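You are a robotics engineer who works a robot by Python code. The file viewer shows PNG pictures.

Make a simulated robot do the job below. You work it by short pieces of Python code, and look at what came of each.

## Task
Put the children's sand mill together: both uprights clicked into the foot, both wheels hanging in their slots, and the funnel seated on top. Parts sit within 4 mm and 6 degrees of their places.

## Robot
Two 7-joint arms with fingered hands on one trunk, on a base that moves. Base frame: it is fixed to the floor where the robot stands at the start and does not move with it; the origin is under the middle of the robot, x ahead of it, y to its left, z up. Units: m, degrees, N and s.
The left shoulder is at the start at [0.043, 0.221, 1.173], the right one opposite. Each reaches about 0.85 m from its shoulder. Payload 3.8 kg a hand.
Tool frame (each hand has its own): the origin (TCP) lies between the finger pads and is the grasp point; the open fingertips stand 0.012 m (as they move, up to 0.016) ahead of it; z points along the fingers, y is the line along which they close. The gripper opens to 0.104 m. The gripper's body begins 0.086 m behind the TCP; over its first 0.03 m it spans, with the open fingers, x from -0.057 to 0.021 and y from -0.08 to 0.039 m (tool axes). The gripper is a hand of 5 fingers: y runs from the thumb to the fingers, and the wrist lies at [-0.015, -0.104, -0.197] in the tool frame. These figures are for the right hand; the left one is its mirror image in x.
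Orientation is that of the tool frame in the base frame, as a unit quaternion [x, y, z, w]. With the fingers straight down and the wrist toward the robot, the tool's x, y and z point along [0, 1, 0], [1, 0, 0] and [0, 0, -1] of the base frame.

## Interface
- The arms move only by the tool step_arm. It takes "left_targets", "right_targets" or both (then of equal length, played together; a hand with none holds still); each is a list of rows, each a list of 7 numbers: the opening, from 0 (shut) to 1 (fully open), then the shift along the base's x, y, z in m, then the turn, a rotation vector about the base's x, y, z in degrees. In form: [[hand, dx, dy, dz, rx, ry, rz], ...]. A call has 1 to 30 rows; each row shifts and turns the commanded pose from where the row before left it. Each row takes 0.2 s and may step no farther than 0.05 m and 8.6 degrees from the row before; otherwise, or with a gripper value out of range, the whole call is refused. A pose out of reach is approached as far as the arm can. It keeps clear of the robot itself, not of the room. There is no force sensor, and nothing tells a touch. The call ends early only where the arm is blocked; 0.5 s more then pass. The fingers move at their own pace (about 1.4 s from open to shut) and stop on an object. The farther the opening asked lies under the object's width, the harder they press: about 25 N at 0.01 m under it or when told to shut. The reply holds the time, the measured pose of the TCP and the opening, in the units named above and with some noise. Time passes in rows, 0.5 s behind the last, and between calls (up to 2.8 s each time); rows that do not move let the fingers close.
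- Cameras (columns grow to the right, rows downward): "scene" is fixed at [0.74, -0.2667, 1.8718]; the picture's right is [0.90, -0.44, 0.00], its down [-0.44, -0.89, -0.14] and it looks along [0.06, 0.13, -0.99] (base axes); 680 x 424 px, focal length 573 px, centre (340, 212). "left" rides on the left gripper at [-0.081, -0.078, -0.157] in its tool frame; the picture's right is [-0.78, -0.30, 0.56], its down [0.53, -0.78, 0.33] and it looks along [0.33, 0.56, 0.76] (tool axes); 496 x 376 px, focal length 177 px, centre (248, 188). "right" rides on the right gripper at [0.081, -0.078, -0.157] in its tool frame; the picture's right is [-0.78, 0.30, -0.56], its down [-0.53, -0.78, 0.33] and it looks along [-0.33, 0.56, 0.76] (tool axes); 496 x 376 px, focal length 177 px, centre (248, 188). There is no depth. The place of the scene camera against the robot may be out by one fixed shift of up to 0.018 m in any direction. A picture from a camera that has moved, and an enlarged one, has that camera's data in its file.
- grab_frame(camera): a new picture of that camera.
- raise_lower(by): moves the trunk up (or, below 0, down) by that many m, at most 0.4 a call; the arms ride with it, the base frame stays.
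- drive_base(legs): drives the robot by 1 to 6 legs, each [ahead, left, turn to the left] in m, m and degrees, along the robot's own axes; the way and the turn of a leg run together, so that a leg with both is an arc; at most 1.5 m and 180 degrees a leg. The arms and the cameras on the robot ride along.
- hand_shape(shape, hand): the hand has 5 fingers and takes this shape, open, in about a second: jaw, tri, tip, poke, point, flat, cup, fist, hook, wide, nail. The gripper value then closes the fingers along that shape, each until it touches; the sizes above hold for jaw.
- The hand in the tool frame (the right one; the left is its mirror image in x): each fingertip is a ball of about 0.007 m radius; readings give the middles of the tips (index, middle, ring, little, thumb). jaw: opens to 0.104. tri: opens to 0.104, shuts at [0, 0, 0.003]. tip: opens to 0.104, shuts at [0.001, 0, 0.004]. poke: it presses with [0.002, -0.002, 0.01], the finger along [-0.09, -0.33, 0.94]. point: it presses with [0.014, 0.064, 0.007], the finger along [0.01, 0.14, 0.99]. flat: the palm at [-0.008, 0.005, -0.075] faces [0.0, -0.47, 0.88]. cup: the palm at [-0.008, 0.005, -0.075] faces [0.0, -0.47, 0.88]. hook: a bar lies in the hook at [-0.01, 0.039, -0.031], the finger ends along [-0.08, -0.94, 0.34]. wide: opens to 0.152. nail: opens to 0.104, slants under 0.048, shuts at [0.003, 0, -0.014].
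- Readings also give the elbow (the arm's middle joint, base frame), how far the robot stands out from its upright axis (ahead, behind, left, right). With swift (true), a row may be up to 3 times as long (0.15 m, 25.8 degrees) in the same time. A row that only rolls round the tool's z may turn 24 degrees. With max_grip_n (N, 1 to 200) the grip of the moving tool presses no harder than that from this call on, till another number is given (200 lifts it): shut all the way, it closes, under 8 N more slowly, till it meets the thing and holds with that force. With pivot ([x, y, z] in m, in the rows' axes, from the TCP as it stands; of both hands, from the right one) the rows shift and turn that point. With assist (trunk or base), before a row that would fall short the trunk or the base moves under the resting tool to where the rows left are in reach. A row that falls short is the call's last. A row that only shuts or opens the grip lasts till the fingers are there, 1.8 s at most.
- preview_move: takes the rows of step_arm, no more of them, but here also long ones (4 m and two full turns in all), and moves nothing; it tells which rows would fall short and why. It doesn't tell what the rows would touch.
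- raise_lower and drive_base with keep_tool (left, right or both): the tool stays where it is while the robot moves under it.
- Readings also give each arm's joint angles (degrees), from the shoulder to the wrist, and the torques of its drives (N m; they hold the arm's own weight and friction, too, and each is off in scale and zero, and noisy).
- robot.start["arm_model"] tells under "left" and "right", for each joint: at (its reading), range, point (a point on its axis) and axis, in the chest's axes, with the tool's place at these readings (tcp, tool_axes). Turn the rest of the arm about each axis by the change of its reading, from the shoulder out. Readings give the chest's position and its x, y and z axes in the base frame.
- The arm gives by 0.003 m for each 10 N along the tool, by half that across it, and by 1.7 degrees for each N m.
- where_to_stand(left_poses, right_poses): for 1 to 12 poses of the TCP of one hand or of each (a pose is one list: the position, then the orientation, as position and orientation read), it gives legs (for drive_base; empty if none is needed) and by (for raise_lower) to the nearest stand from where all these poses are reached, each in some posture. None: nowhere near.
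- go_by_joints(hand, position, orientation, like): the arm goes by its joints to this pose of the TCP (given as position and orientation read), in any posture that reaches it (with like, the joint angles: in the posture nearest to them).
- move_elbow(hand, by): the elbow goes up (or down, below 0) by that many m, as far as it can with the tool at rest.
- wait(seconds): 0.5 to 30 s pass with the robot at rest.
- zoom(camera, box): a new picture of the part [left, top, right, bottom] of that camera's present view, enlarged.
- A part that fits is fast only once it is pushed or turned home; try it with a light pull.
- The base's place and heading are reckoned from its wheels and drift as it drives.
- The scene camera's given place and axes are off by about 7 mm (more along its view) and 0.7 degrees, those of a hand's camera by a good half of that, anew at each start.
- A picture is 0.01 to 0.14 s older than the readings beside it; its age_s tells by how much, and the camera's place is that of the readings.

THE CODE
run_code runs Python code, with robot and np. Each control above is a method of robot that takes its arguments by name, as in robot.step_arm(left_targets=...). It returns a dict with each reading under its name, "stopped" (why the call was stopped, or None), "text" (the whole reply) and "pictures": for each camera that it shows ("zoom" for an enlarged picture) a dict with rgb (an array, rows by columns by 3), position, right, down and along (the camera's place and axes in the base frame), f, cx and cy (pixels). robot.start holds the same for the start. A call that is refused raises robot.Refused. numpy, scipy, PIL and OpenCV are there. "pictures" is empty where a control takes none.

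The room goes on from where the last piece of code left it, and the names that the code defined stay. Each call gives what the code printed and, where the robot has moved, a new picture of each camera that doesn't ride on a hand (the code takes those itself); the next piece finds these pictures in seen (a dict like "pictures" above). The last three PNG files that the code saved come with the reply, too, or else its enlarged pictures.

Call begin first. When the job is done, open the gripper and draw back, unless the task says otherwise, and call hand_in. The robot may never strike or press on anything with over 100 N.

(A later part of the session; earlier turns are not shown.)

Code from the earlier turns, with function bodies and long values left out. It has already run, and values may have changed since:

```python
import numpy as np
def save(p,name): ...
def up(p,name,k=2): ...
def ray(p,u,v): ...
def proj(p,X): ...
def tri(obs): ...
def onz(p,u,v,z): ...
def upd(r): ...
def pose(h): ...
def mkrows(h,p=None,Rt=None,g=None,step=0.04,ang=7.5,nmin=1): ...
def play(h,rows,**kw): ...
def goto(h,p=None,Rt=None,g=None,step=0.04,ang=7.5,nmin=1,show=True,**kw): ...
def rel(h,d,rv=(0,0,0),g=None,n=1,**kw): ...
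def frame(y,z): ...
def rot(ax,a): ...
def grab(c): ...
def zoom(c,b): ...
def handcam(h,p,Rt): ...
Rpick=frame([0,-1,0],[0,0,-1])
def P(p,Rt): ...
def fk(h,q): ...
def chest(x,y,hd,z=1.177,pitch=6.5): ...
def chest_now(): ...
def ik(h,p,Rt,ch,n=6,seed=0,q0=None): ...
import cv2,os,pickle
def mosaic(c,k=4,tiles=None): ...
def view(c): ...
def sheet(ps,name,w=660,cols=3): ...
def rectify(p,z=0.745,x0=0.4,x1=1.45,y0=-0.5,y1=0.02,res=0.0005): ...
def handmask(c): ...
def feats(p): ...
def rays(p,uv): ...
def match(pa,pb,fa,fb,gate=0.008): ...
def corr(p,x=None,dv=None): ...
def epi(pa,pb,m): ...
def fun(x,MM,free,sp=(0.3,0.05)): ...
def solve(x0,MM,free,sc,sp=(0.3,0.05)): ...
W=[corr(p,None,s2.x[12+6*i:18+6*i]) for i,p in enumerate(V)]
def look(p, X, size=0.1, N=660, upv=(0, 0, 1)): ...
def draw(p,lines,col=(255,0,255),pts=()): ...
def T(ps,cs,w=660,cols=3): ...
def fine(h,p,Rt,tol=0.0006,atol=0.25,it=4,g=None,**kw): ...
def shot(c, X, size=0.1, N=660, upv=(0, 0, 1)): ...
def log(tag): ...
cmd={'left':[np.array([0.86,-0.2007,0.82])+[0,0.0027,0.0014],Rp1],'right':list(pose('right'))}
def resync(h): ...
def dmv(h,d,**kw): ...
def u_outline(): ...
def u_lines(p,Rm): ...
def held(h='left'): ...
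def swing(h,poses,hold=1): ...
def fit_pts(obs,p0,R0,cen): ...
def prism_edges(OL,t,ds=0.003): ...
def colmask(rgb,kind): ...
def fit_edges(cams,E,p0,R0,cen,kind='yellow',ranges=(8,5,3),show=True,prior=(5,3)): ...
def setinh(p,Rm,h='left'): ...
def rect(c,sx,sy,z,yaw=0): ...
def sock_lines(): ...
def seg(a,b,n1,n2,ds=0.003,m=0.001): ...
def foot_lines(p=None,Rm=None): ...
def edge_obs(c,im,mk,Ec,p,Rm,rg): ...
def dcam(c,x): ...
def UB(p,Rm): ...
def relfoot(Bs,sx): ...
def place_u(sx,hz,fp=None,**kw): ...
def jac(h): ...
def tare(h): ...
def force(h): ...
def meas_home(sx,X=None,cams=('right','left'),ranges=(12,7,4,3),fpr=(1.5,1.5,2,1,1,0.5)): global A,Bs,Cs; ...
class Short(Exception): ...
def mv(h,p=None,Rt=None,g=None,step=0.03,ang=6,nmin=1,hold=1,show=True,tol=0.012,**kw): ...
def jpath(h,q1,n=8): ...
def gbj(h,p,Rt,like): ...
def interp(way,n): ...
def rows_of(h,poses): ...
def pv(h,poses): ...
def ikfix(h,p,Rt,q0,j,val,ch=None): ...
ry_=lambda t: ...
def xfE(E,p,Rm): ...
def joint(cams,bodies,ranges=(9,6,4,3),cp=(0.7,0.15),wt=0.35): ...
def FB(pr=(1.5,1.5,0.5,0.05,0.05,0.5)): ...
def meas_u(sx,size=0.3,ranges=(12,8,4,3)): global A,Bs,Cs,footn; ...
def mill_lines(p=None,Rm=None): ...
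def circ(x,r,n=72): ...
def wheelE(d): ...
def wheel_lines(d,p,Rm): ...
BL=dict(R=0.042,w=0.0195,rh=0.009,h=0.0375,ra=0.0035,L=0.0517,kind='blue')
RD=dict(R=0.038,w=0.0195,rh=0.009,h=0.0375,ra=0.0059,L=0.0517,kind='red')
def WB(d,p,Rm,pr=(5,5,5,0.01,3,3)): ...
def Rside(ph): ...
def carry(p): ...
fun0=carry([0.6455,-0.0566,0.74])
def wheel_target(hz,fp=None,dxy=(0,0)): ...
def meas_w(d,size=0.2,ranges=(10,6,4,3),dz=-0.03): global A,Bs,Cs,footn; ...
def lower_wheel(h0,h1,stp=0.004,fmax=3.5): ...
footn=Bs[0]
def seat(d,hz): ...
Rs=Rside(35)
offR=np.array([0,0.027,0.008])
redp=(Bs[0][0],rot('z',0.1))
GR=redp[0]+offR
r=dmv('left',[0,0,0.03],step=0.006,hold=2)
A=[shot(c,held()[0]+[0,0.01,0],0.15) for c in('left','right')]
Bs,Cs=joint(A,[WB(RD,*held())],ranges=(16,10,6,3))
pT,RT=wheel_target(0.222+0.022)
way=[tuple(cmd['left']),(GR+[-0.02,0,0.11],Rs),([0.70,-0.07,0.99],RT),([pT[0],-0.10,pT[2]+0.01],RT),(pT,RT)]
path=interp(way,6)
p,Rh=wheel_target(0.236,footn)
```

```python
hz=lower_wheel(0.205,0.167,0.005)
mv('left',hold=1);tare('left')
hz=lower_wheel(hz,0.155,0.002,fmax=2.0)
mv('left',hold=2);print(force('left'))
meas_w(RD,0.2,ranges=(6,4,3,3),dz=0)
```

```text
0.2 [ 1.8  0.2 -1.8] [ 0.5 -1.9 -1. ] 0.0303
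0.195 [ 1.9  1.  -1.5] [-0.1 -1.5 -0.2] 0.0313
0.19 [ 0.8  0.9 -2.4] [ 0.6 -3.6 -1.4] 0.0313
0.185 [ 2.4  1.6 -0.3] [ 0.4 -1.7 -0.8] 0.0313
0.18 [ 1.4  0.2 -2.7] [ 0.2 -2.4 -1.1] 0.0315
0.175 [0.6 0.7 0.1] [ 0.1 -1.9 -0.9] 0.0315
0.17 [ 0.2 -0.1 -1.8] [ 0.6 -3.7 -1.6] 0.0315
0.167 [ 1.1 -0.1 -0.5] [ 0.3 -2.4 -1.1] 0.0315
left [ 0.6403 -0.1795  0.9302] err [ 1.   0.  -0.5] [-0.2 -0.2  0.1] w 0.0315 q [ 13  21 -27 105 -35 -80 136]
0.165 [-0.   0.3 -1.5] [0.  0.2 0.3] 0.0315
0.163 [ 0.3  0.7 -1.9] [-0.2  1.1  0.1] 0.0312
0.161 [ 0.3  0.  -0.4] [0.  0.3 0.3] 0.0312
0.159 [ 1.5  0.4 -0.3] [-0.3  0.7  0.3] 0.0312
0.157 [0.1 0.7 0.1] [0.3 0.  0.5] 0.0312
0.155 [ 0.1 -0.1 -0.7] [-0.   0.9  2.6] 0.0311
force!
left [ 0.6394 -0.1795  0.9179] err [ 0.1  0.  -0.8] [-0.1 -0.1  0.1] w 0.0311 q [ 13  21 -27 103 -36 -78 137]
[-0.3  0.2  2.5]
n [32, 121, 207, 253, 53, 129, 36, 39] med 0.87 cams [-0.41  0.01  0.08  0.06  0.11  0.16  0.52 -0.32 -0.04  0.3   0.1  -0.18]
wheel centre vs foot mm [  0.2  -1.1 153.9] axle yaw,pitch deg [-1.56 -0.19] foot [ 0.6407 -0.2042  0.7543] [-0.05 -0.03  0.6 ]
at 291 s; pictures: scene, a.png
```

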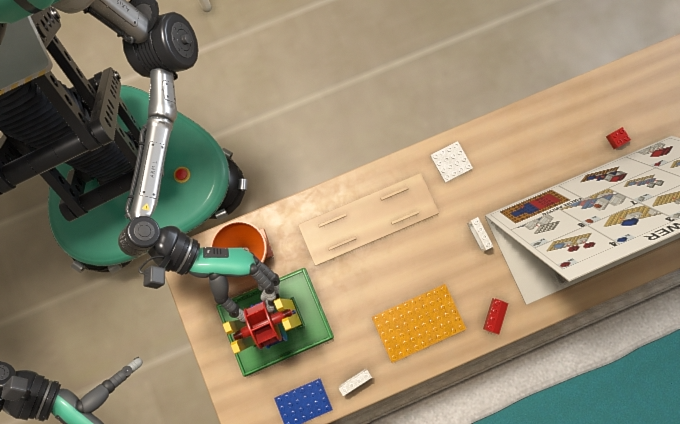

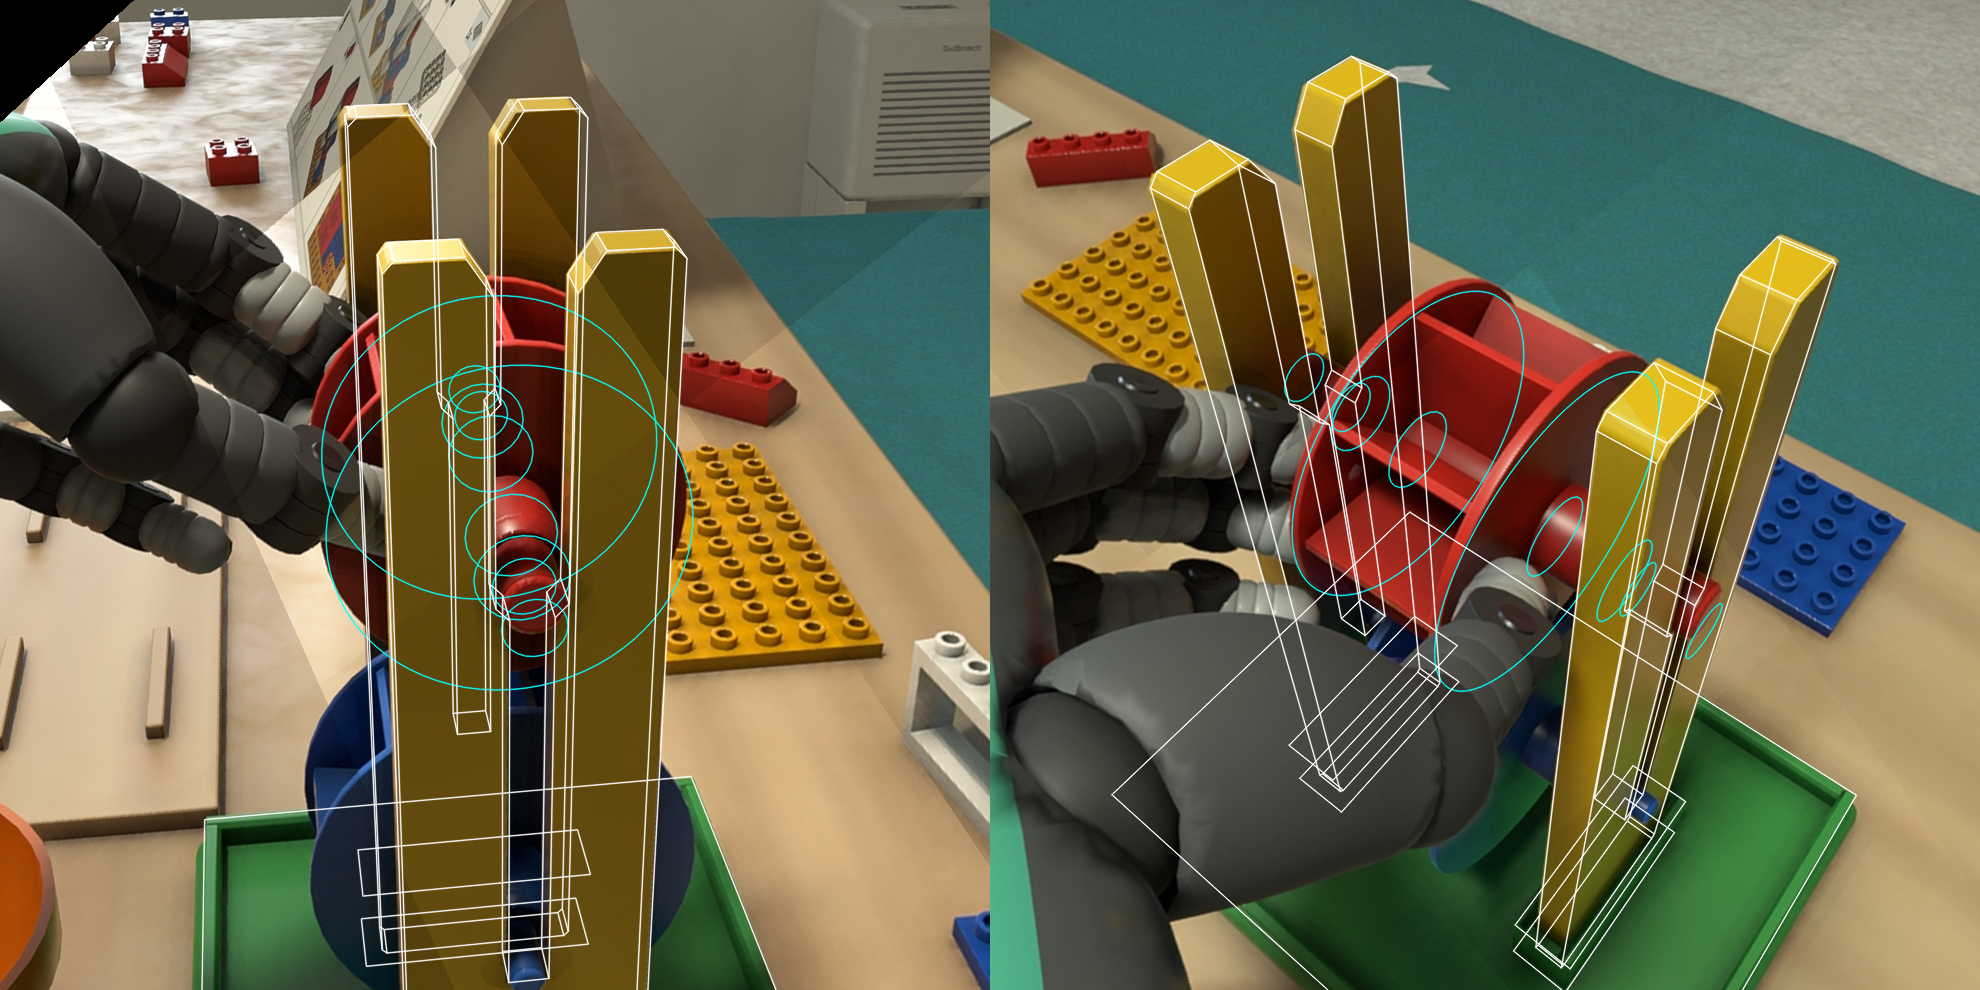

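```python
dmv('left',[0.001,0.0005,0.002],hold=1)
for g in (0.33,0.40): r=mv('left',g=g,hold=2); print(r['left_fingertips'],force('left'))
r=dmv('left',[0,0.012,0.005],step=0.004,hold=1);print(force('left'))
r=dmv('left',[0,0.04,0.02],step=0.008,hold=1);print(force('left'))
r=dmv('left',[0.02,0.05,0.02],g=0.55,hold=1)
foot=[np.array([0.6408,-0.2045,0.7543]),rot('z',0.6)]
A=[shot(c,foot[0]+[0,0,0.11],0.3,990) for c in('right','left')]
Bs,Cs=joint(A,[FB((2,2,0.5,0.05,0.05,1)),WB(BL,*seat(BL,0.0712),pr=(2,2,2,.01,1,1)),WB(RD,*seat(RD,0.158),pr=(2,2,2,.01,1,1))],ranges=(9,6,4,3))
print([np.round(Bs[0][1].inv().apply(b[0]-Bs[0][0])*1000,1) for b in Bs[1:]],Bs[0][0],Bs[0][1].as_rotvec(degrees=True))
foot=[Bs[0][0],rot('z',Bs[0][1].as_rotvec(degrees=True)[2])]
sheet([draw(draw(a,wheel_lines(BL,*Bs[1])+wheel_lines(RD,*Bs[2]),(0,255,255)),mill_lines(*Bs[0]),(255,255,255)) for a in Cs],'a.png',990,2)
```

```text
left [ 0.6409 -0.1777  0.9205] err [ 0.6  1.3 -0.2] [-0.1 -0.1  0.1] w 0.0311 q [ 13  21 -27 104 -36 -78 137]
left [ 0.6411 -0.1777  0.9205] err [ 0.8  1.3 -0.2] [-0.1 -0.1  0.1] w 0.0347 q [ 13  21 -27 103 -36 -78 137]
[[-0.0056, 0.025, 0.0043], [0.0109, 0.0241, 0.0048], [0.0289, 0.0198, 0.0008], [0.0429, 0.0208, -0.0113], [-0.0005, -0.0254, 0.0039]] [-0.4  0.3  0.8]
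left [ 0.6412 -0.1775  0.9206] err [ 0.9  1.5 -0.1] [-0.1 -0.1  0.1] w 0.0414 q [ 13  21 -27 104 -36 -78 137]
[[-0.0064, 0.0281, 0.0039], [0.0108, 0.0274, 0.0032], [0.0281, 0.0269, 0.0007], [0.0429, 0.0286, -0.0119], [0.0004, -0.0287, 0.0028]] [-0.3  0.7  0.9]
left [ 0.6417 -0.1678  0.9261] err [ 1.4 -0.8  0.4] [-0.2 -0.   0. ] w 0.0419 q [ 11  21 -26 107 -36 -80 136]
[-0.1 -0.3  0.7]
left [ 0.6411 -0.1267  0.9447] err [ 0.8  0.3 -1. ] [-0.2 -0.2  0.1] w 0.0419 q [  5  25 -25 118 -36 -84 135]
[-0.7  1.2  1.4]
left [ 0.6618 -0.0754  0.9638] err [ 1.5  1.6 -1.9] [-0.2 -0.2  0.1] w 0.0555 q [ -5  31 -20 130 -34 -86 135]
n [162, 127, 214, 92, 83, 243, 63, 79, 82, 96] med 0.56 cams [-0.6   0.15  0.77 -0.05  0.04  0.17  0.52 -0.32  0.36  0.17  0.16 -0.05]
[array([-1.3,  0.2, 72. ]), array([  0.1,   0.1, 158.3])] [ 0.6415 -0.2042  0.7537] [-0.0276 -0.0466  0.5219]
at 297 s; pictures: scene, a.png
```

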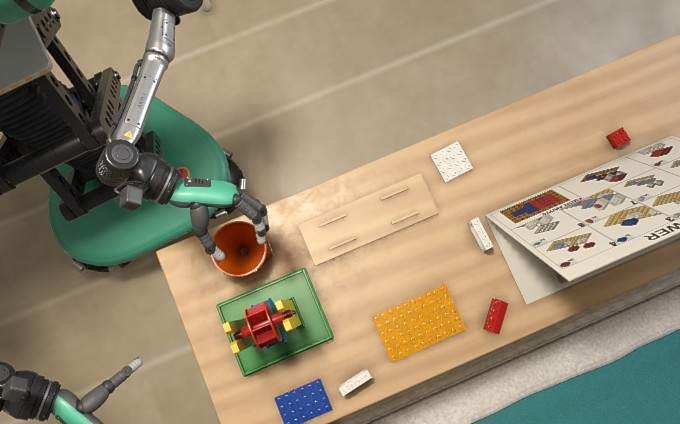

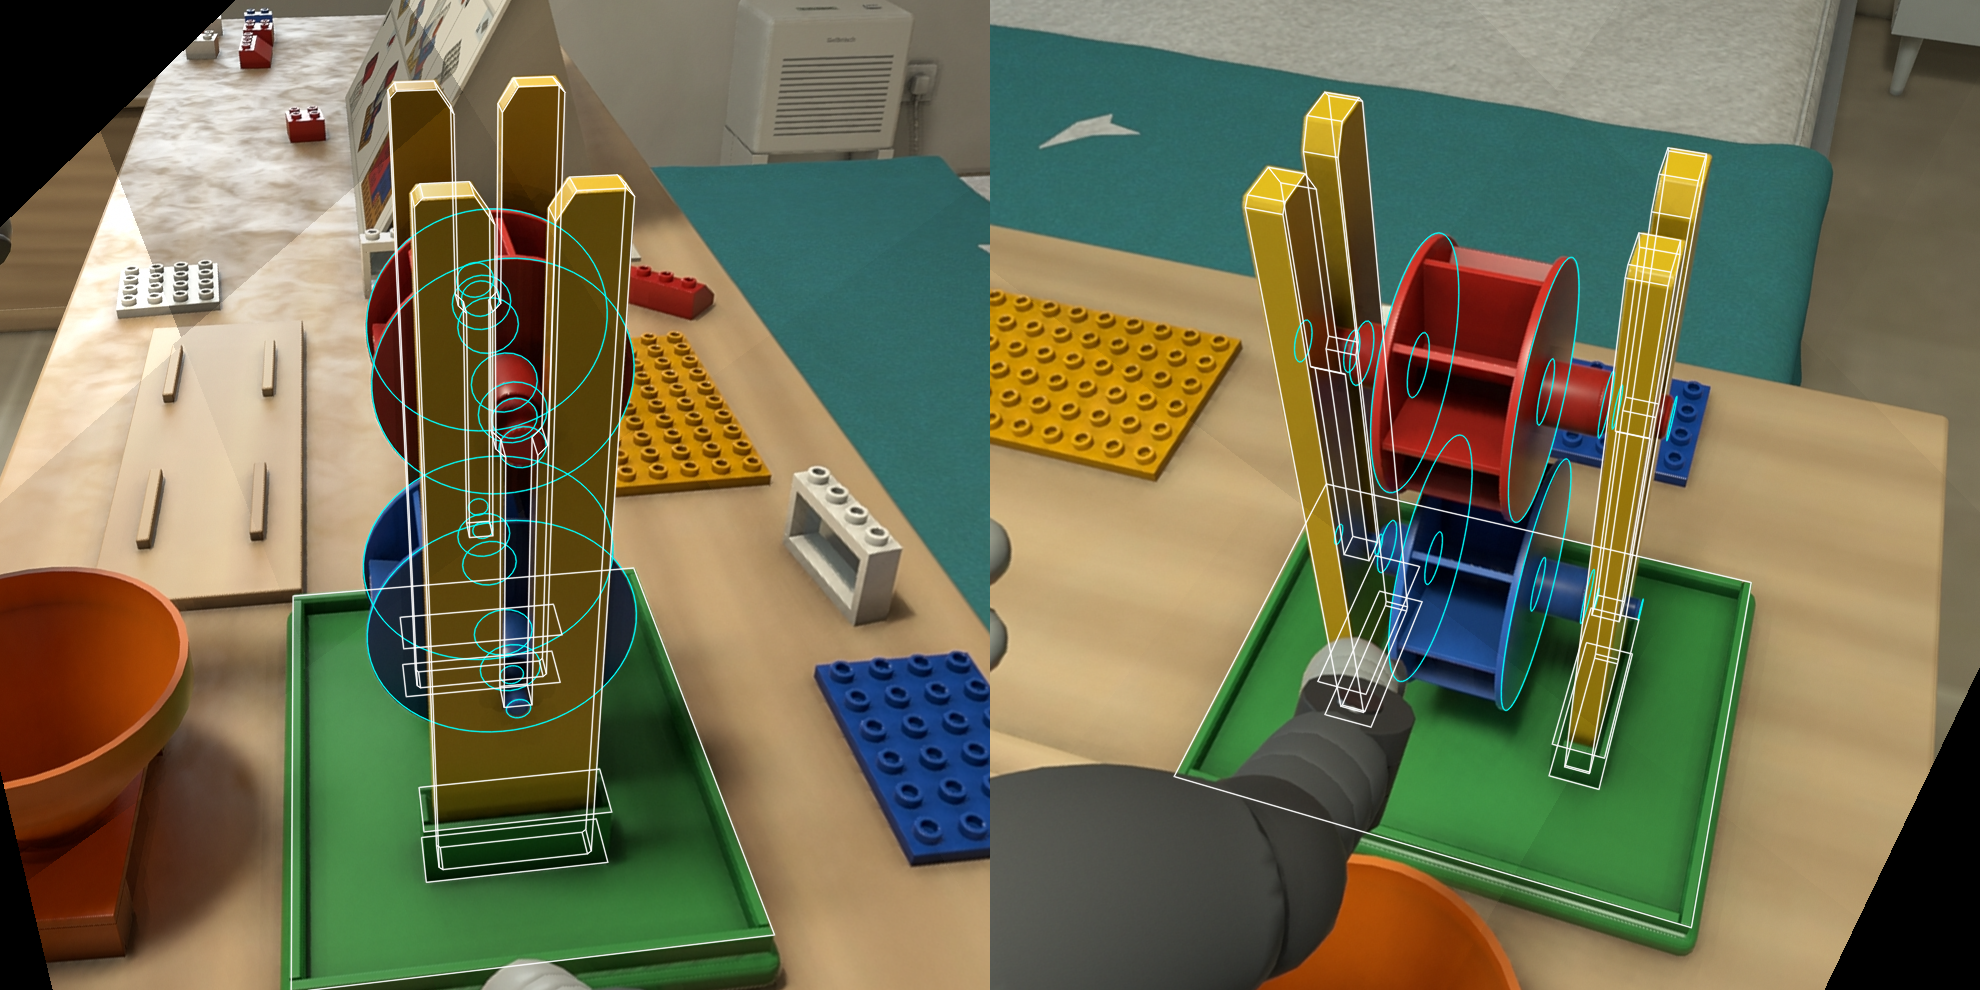

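```python
for yaw in (0,30,60,90):
    for nm,p in dict(pick=[0.637,-0.057,0.80],top=[0.641,-0.204,1.06]).items():
        o=ik('left',p,rot('z',yaw)*Rpick,chest_now(),n=1,q0=[30,50,-20,110,40,-70,70])[0]
        print(yaw,nm,round(o[0],2),round(o[1]),np.round(o[2]),np.round(o[3],2))
pvw2,Rv2=[0.42,-0.10,0.83],rot('y',-80)*Rpick
pv('right',[(pvw2,Rv2)])
mv('right',pvw2,Rv2,hold=2)
A=[shot('right',fun0+[0,0,0.035],0.16,990),shot('left',fun0+[0,0,0.035],0.18,990)]
sheet(A,'a.png',990,2)
```

```text
0 pick 0.0 34 [ 15.  60. -43. 110.  24. -48.  49.] [0.82 0.32 1.09]
0 top 0.0 43 [ 70.  54. -58.  95.  58. -72.  33.] [0.8  0.19 1.18]
30 pick 0.0 33 [ 18.  52. -47. 111.  10. -72.  79.] [0.79 0.3  1.06]
30 top 0.0 30 [ 81.  50. -72.  95.  48. -85.  69.] [0.79 0.16 1.21]
60 pick 0.0 20 [ 16.  36. -38. 105.  -1. -95.  93.] [0.73 0.29 1.01]
60 top 0.0 14 [  89.   40.  -82.   86.   50. -101.   96.] [0.75 0.13 1.23]
90 pick 0.0 10 [  49.   41.  -75.   93.   32. -105.  137.] [0.75 0.19 1.09]
90 top 0.0 11 [ 104.   28. -106.   69.   72. -104.  123.] [0.7  0.1  1.29]
every row is in reach
right [ 0.4195 -0.102   0.8315] err [-0.5 -2.   1.5] [ 0.2 -0.  -0.3] w 0.1034 q [  3   8 -22  79 106 -28 -19]
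at 299 s; pictures: scene, a.png
```

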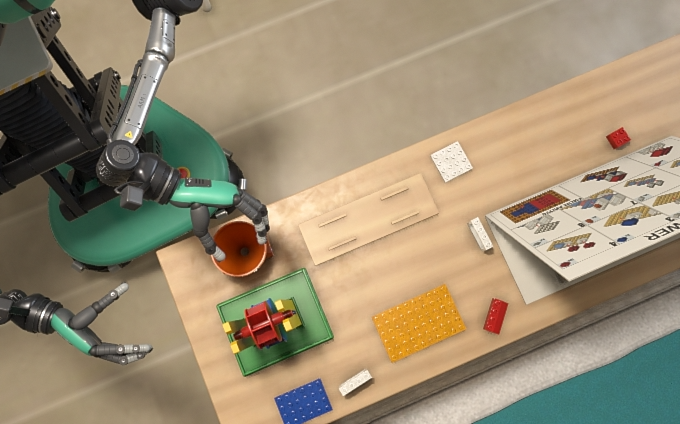

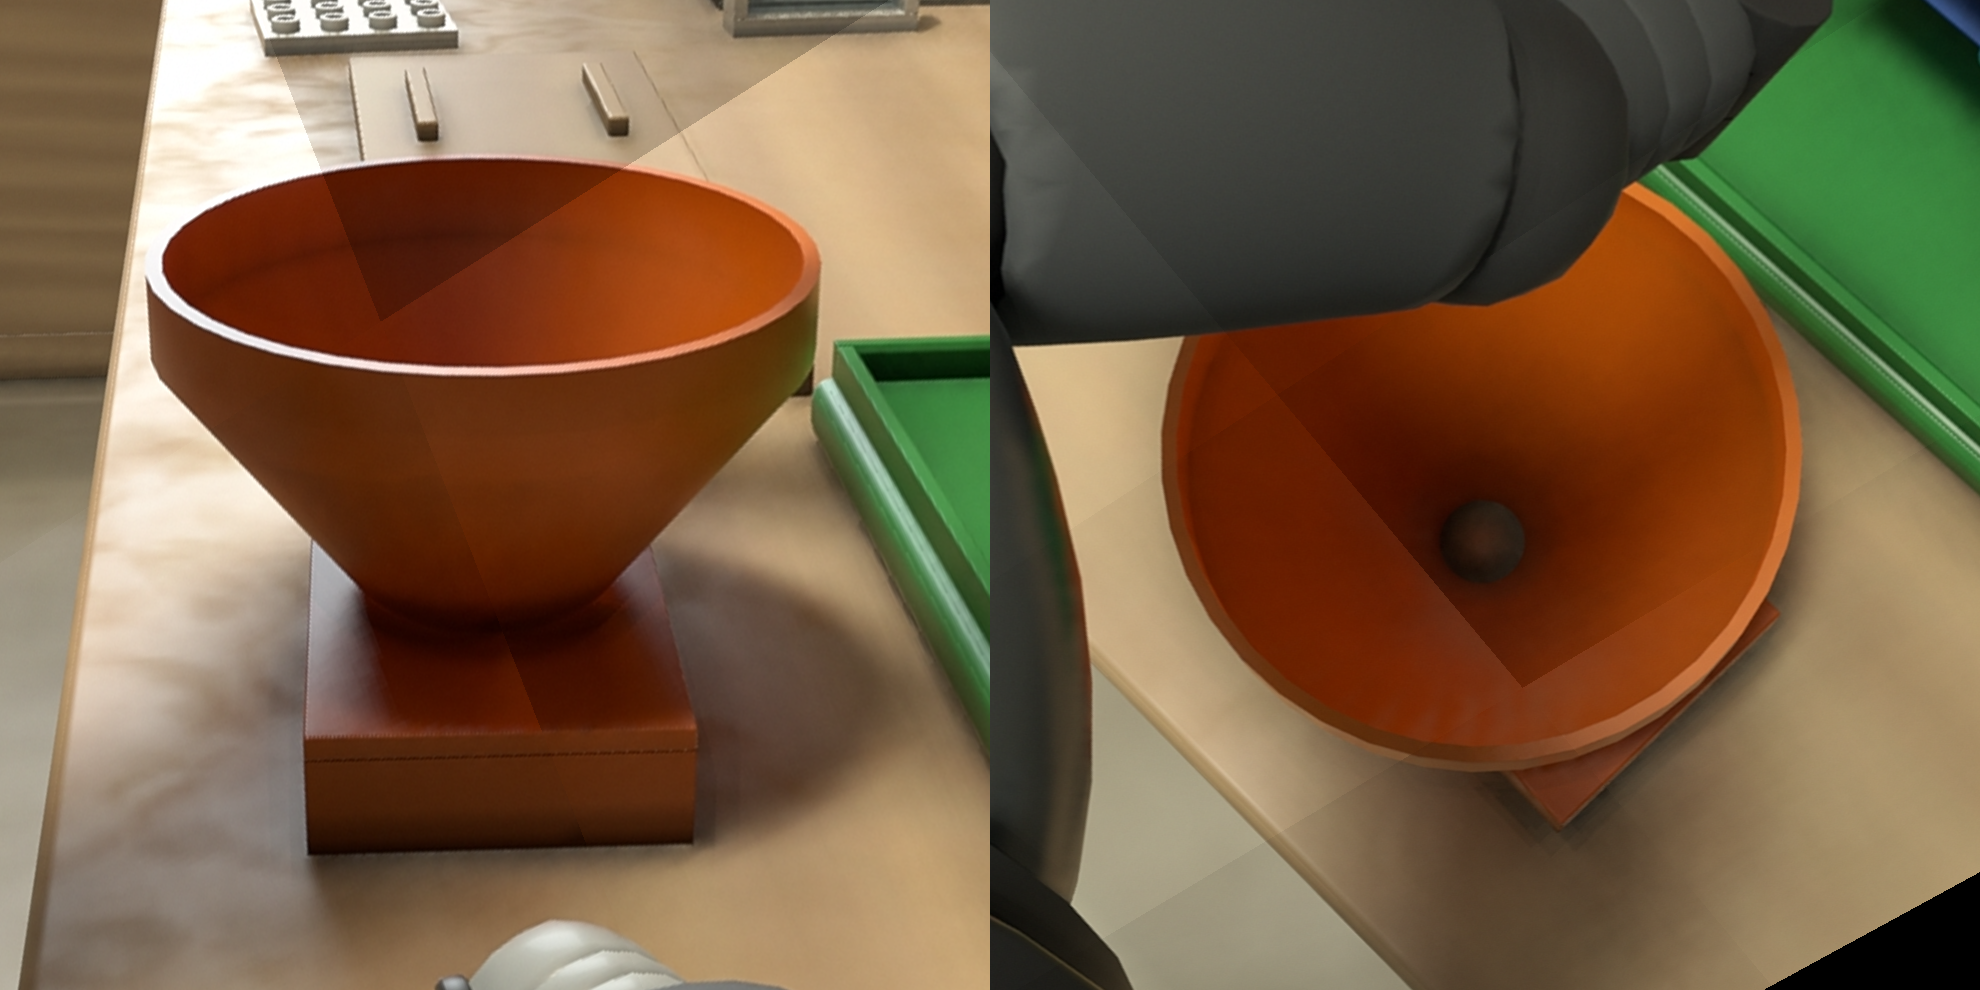

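```python
FN=dict(R=0.0535,H=0.0685,band=0.0135,a=0.052,b=0.0293,hp=0.0185,tp=0.0033,sw=0.0182,wall=0.0028)
def funE(d):
    base=[]
    a,b,hp=d['a'],d['b'],d['hp']
    for sx in(-1,1):
        base+=seg((sx*a,-b,hp),(sx*a,b,hp),(sx,0,0),(0,0,1),0.002)+seg((-a,sx*b,hp),(a,sx*b,hp),(0,sx,0),(0,0,1),0.002)
        base+=seg((sx*a,-b,0),(sx*a,b,0),(sx,0,0),(0,0,-1),0.001)
        for sy in(-1,1):
            base+=seg((sx*a,sy*b,0),(sx*a,sy*b,hp),(sx,0,0),(0,sy,0),0.001)
            base+=seg((sx*a,sy*b,0),(sx*(a-d['sw']),sy*b,0),(0,sy,0),(0,0,-1),0.001)
            base+=seg((sx*(a-d['sw']),sy*b,0),(sx*(a-d['sw']),sy*b,hp-d['tp']),(-sx,0,0),(0,sy,0),0.001)
    base=np.array(base)
    an=np.linspace(0,2*np.pi,96,endpoint=False);rad=np.c_[np.cos(an),np.sin(an),0*an];tan=np.c_[-np.sin(an),np.cos(an),0*an];upz=np.tile([0,0,1],(96,1))
    rim=np.r_[np.c_[rad*d['R']+[0,0,d['H']],tan,rad,upz],np.c_[rad*(d['R']-d['wall'])+[0,0,d['H']],tan,upz,upz]]
    def E(c,p,Rm):
        v=Rm.inv().apply(c['position']-p);X=base[:,:3];hid=np.zeros(len(X),bool)
        for z in np.linspace(hp+0.002,d['H'],12):
            r_=min(d['R'],d['R']-(d['H']-d['band']-z));t=(z-X[:,2])/(v[2]-X[:,2]);Q=X+t[:,None]*(v-X)
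            hid|=(t>0)&(np.hypot(Q[:,0],Q[:,1])<r_+0.001)
        return np.r_[base[~hid],rim]
    return E
def fun_lines(d,p,Rm):
    an=np.linspace(0,2*np.pi,73);c=lambda r_,z:np.c_[r_*np.cos(an),r_*np.sin(an),z+0*an]
    ls=[c(d['R'],d['H']),c(d['R']-d['wall'],d['H']),c(d['R'],d['H']-d['band']),rect([0,0],2*d['a'],2*d['b'],d['hp'])]+[rect([s*(d['a']-d['sw']/2),0],d['sw'],2*d['b'],z) for s in(-1,1) for z in(0,d['hp']-d['tp'])]
    return [Rm.apply(np.array(l))+p for l in ls]
_cm=colmask
def colmask(rgb,kind):
    if kind!='orange': return _cm(rgb,kind)
    hsv=cv2.cvtColor(rgb,cv2.COLOR_RGB2HSV).astype(float);return (hsv[...,0]<16)&(hsv[...,1]>115)
def NB(p,Rm,pr=(5,5,5,3,3,3)): return dict(E=funE(FN),p=np.array(p,float),R=Rm,cen=np.array([0,0,0.03]),kind='orange',prior=list(pr))
B=[look(W[i],[0.6455,-0.0566,0.78],0.16,upv=(0,0,1)) for i in (2,4,11,13)]
Bs,Cb=joint(B,[NB([0.6455,-0.0566,0.74],rot('z',-2),(3,3,1,0.1,0.1,3))],ranges=(9,6,4,3));print(Bs[0][0],Bs[0][1].as_rotvec(degrees=True))
sheet([draw(a,fun_lines(FN,*Bs[0]),(0,255,255)) for a in Cb],'b.png',660,2)
Bs,Cs=joint(A,[NB(fun0,Bs[0][1],(3,3,1,0.1,0.1,1))],ranges=(9,6,4,3));print(Bs[0][0],Bs[0][1].as_rotvec(degrees=True))
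sheet([draw(a,fun_lines(FN,*Bs[0]),(0,255,255)) for a in Cs],'a.png',990,2)
```

```text
n [248, 228, 170, 196] med 0.39 cams [ 0.49  0.32  0.15  0.07 -0.05  0.01  0.38 -0.13  0.07  0.   -0.08 -0.01 -0.75  0.1   1.06 -0.    0.11  0.01 -0.13 -0.3  -0.6  -0.08  0.04 -0.06]
[ 0.6458 -0.0566  0.7386] [-0.025   0.0188 -2.3017]
n [85, 129] med 0.28 cams [-0.2  -0.35 -0.4   0.01  0.12 -0.12  0.09  0.36  1.19 -0.   -0.08  0.04]
[ 0.6392 -0.0571  0.7386] [-0.0257  0.0256 -2.5034]
at 299 s; pictures: b.png, a.png
```

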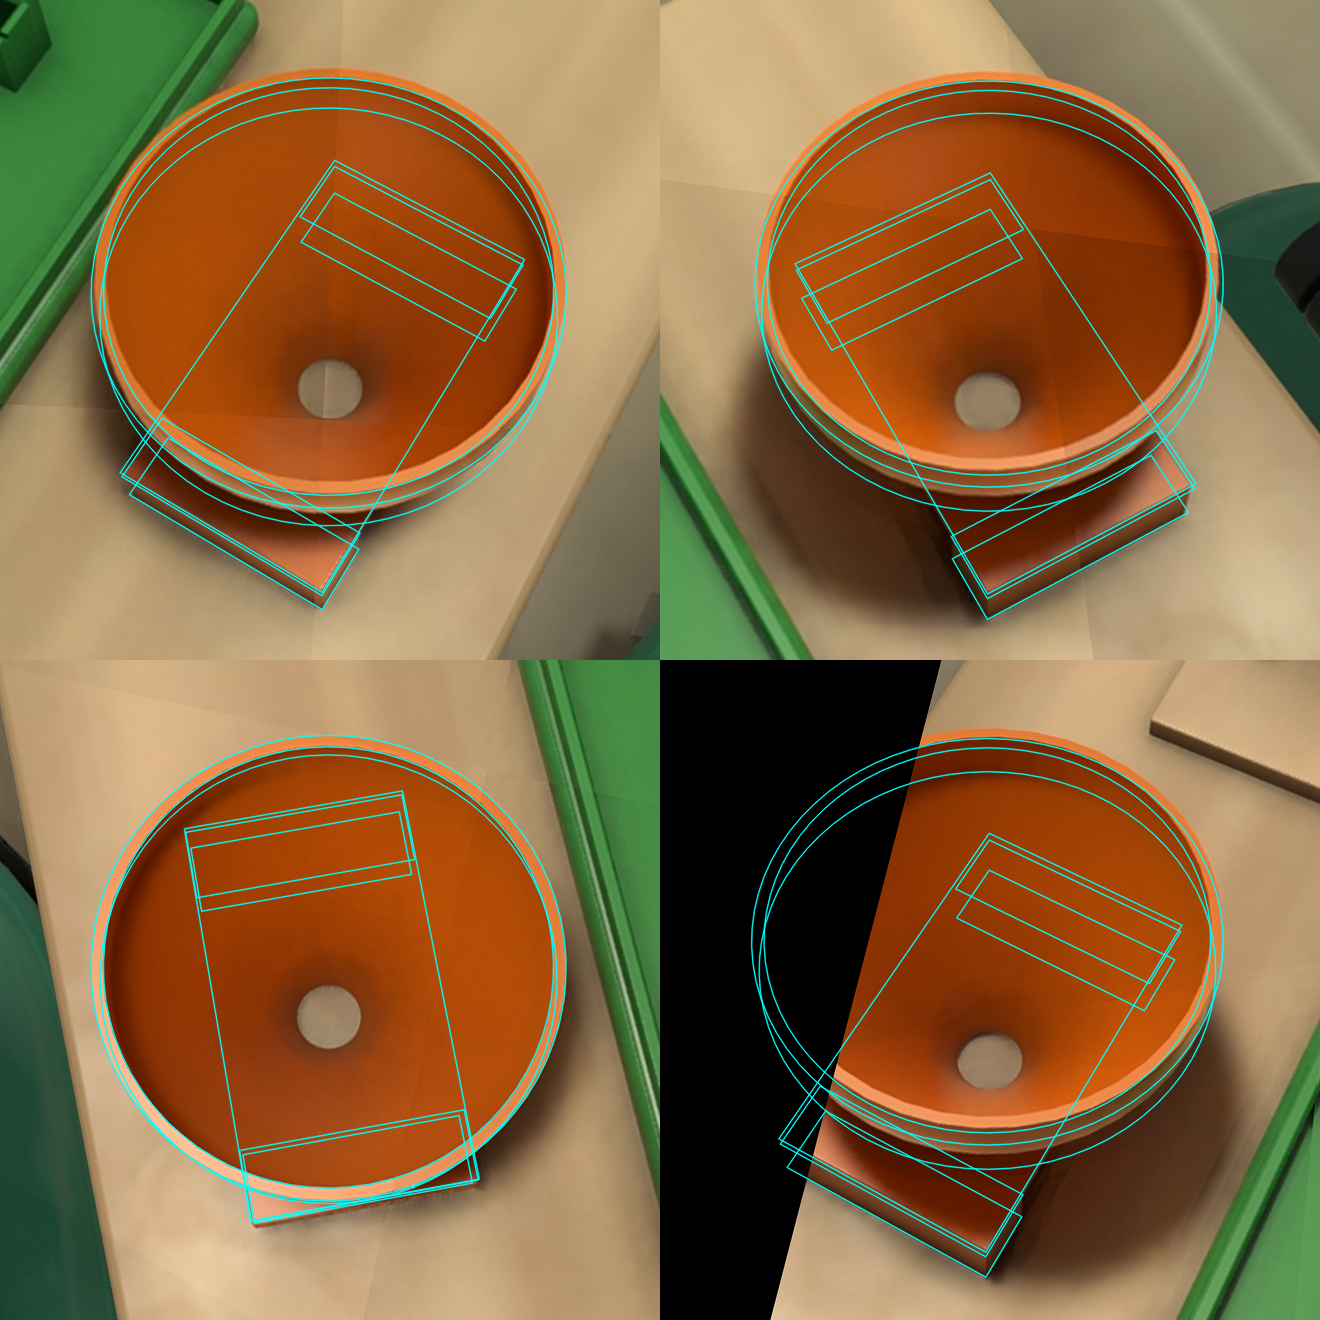

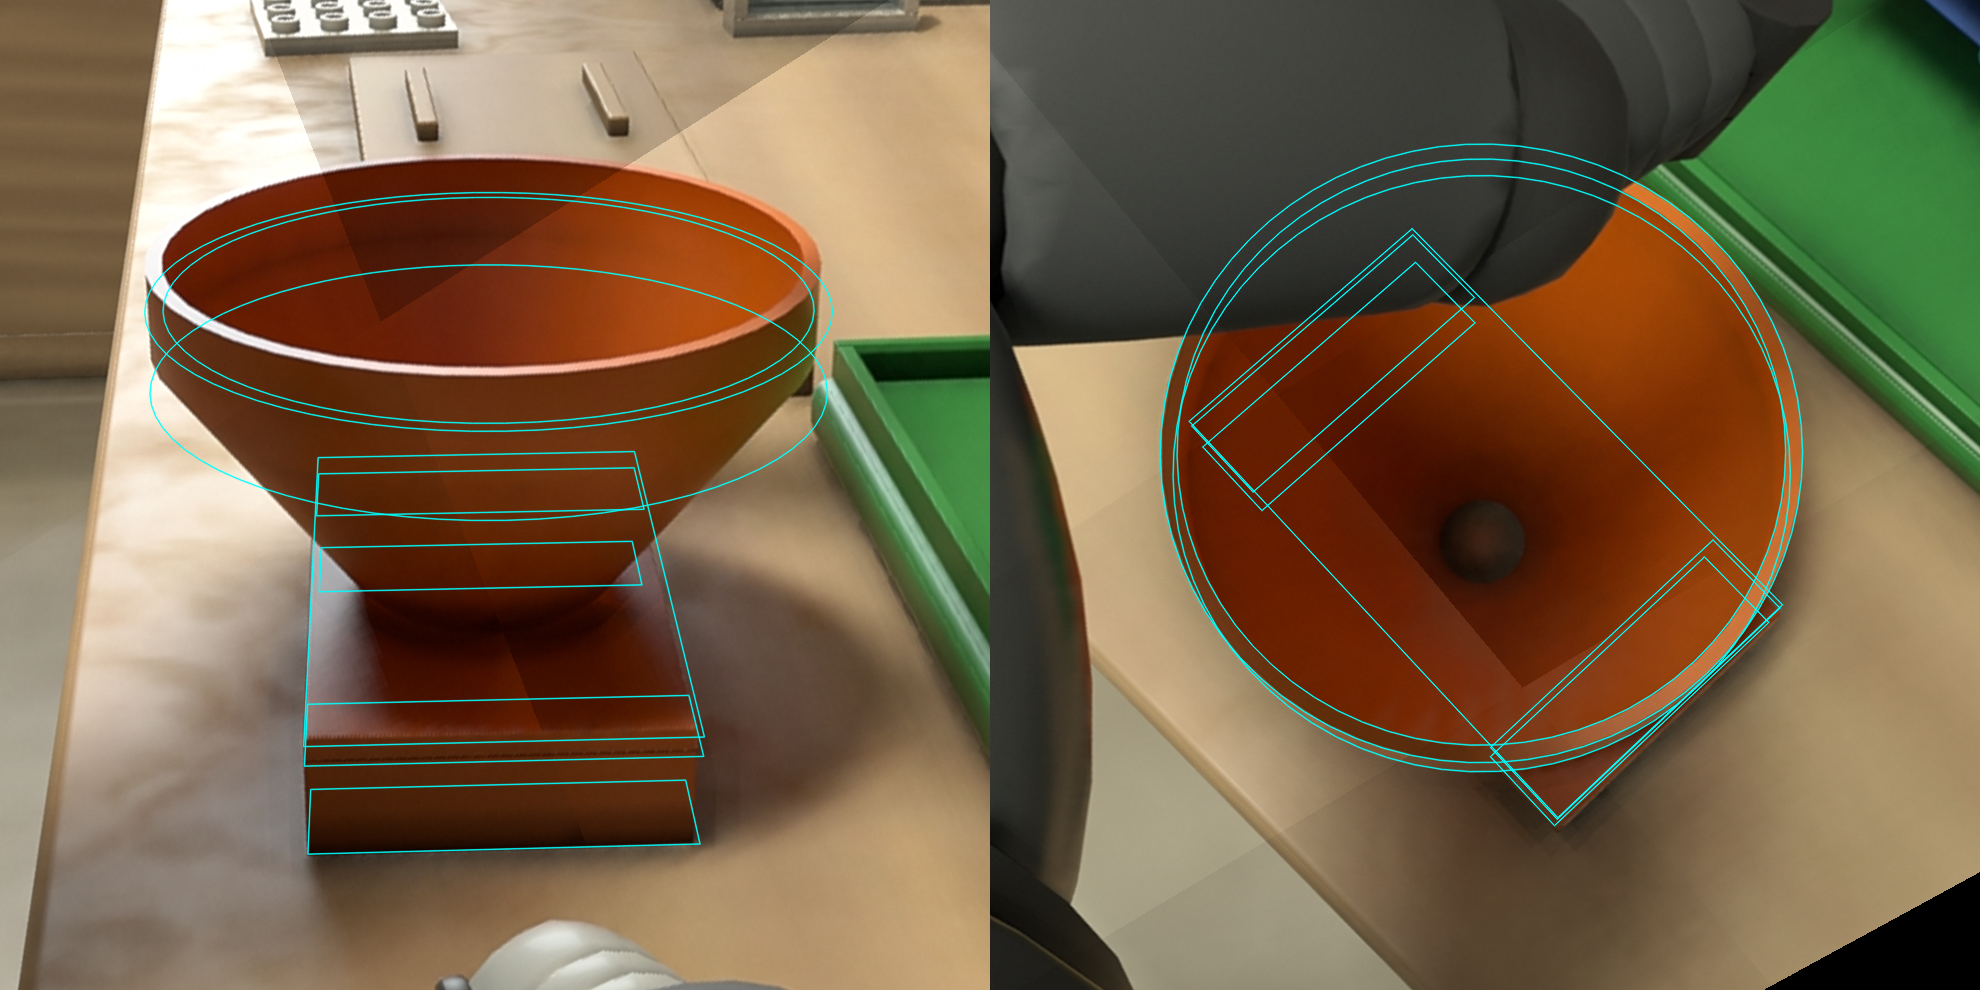

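```python
FN.update(H=0.0755,R=0.0523,hp=0.0198,b=0.0288,a=0.0518,wall=0.0026)
Bs,Cb=joint(B,[NB([0.6455,-0.0566,0.7395],rot('z',-2.3),(3,3,1,0.1,0.1,3))],ranges=(9,6,4,3));print(Bs[0][0],Bs[0][1].as_rotvec(degrees=True))
sheet([draw(a,fun_lines(FN,*Bs[0]),(0,255,255)) for a in Cb],'b.png',660,2)
Bs,Cs=joint(A,[NB(fun0+[0.001,0,-0.001],Bs[0][1],(3,3,1,0.1,0.1,1))],ranges=(9,6,4,3));print(Bs[0][0],Bs[0][1].as_rotvec(degrees=True))
sheet([draw(a,fun_lines(FN,*Bs[0]),(0,255,255)) for a in Cs],'a.png',990,2)
```

```text
n [345, 356, 170, 268] med 0.3 cams [ 0.62  0.55  0.06  0.03  0.07 -0.04  0.84 -0.33  0.8   0.11  0.01  0.02 -0.48  0.15  0.41  0.    0.08  0.02 -0.96 -0.38 -0.31  0.03  0.05 -0.03]
[ 0.6451 -0.0562  0.7376] [-0.0648 -0.0418 -2.3013]
n [254, 134] med 0.32 cams [-0.61 -0.2  -0.5  -0.02  0.16 -0.07  0.56  0.17  1.09 -0.02 -0.19  0.03]
[ 0.639  -0.0562  0.738 ] [-0.0575 -0.0227 -2.3803]
at 299 s; pictures: b.png, a.png
```

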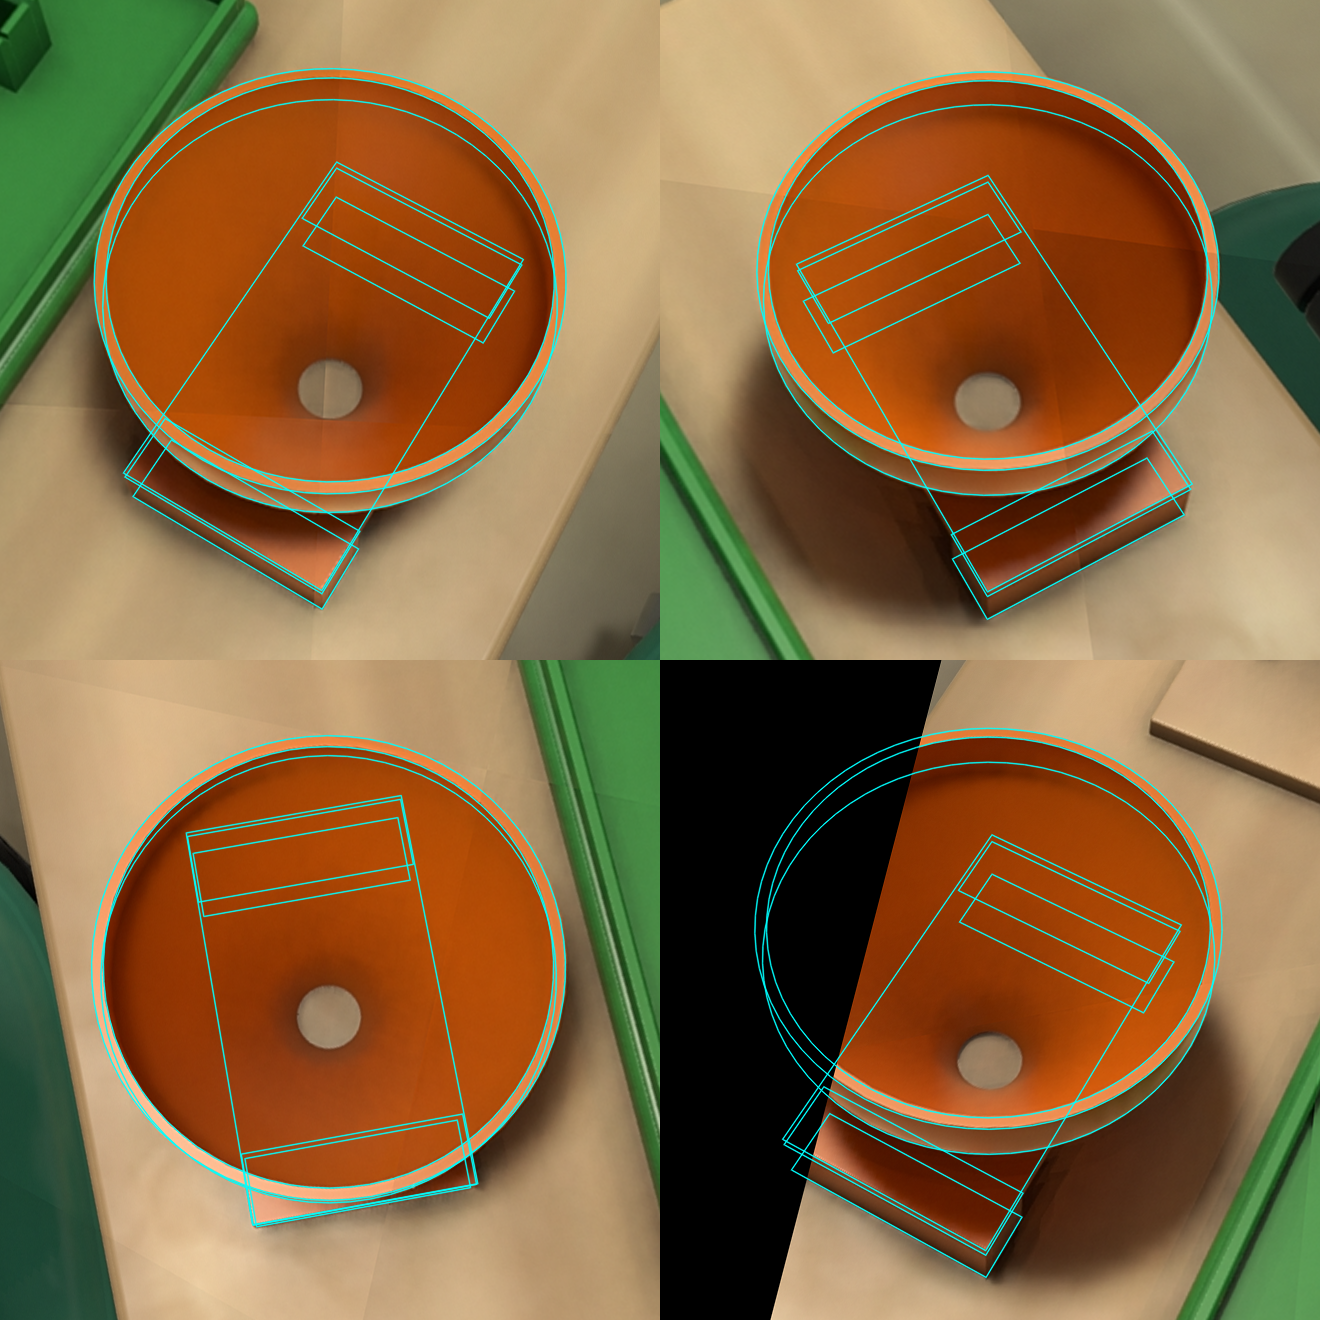

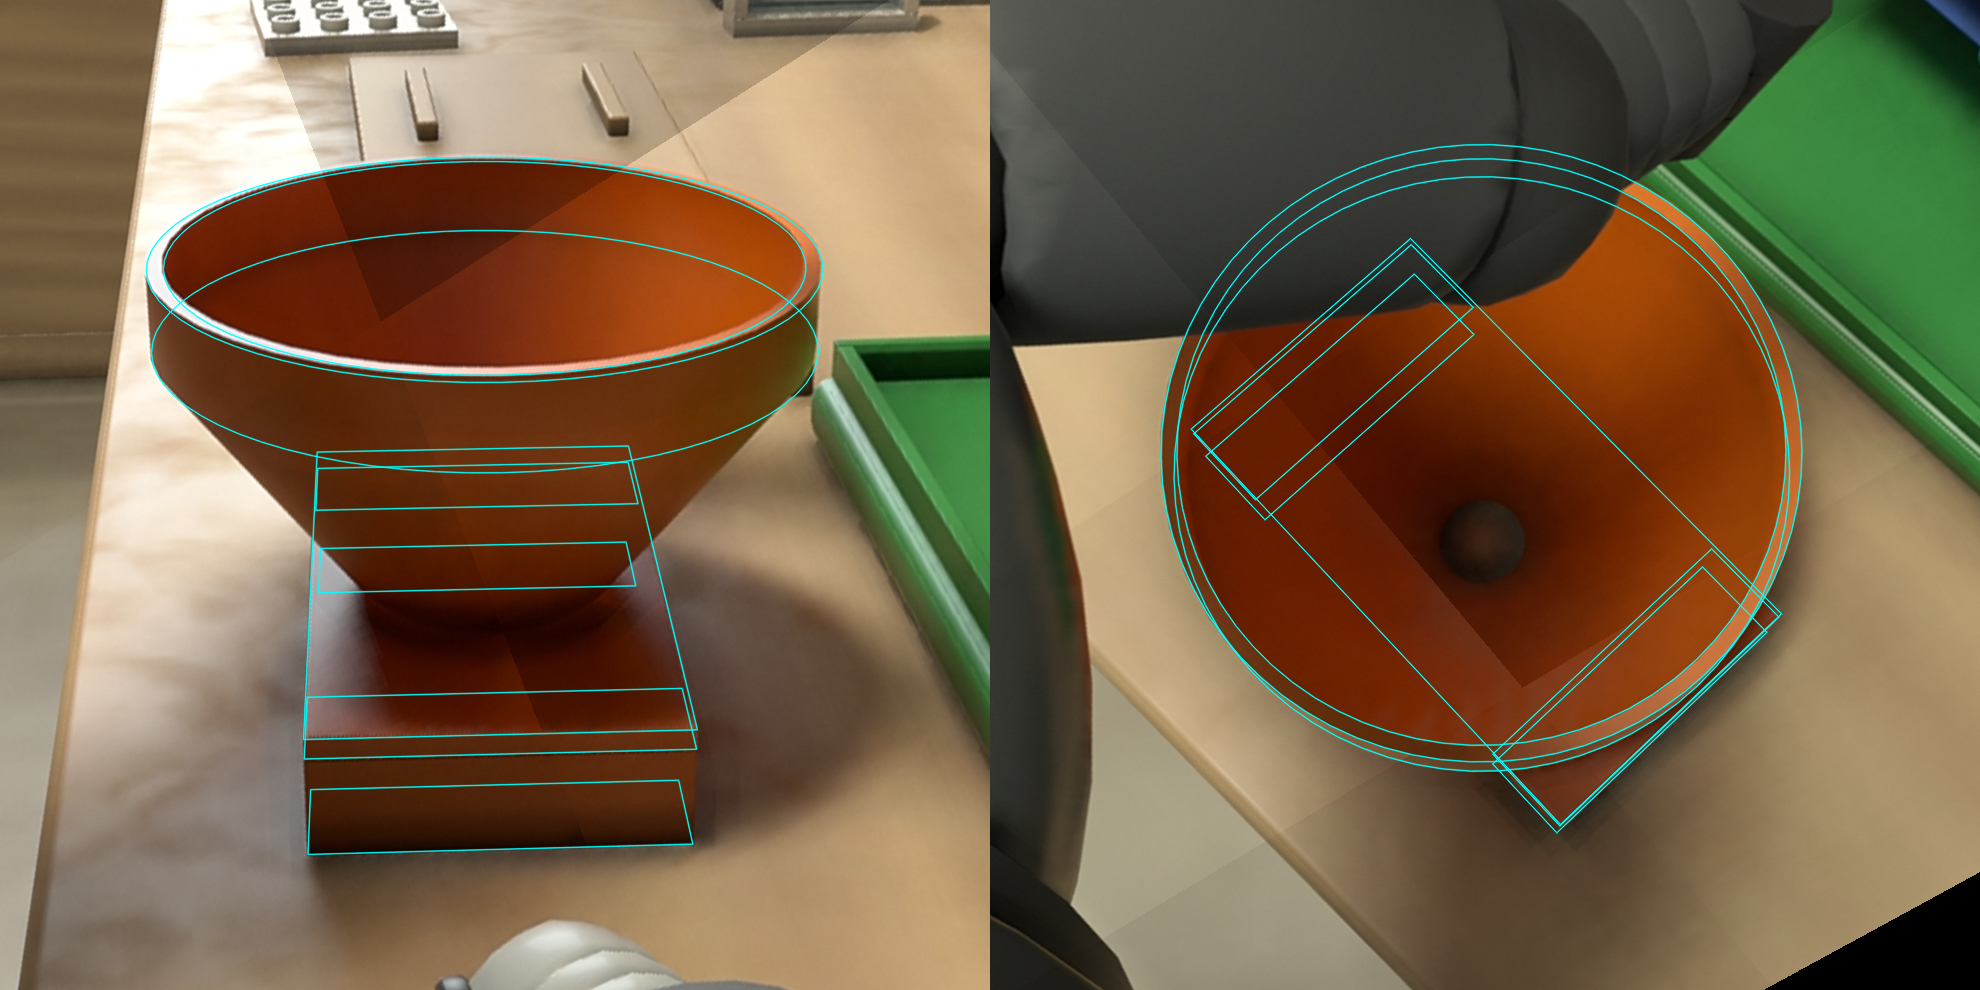

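```python
FN.update(H=0.0762,R=0.052,hp=0.020)
fnp=(np.array([0.6385,-0.0563,0.739]),rot('z',-2.35))
Rf=rot('z',25)*Rpick
way=[tuple(cmd['left']),([0.72,-0.04,0.97],rot('z',55)*rot('y',25)*Rpick),([0.70,-0.03,0.95],Rf),([0.6385,-0.045,0.90],Rf)]
path=interp(way,9);print(np.abs(np.array(rows_of('left',path))[:,4:]).max())
pv('left',path+[([0.6385,-0.0563,0.80],Rf),([0.6385,-0.0563,1.08],Rf),([0.641,-0.204,1.08],Rf),([0.641,-0.204,1.02],Rf)][:3])
```

```text
3.9209934643411675
every row is in reach
at 299 s; pictures: scene
```

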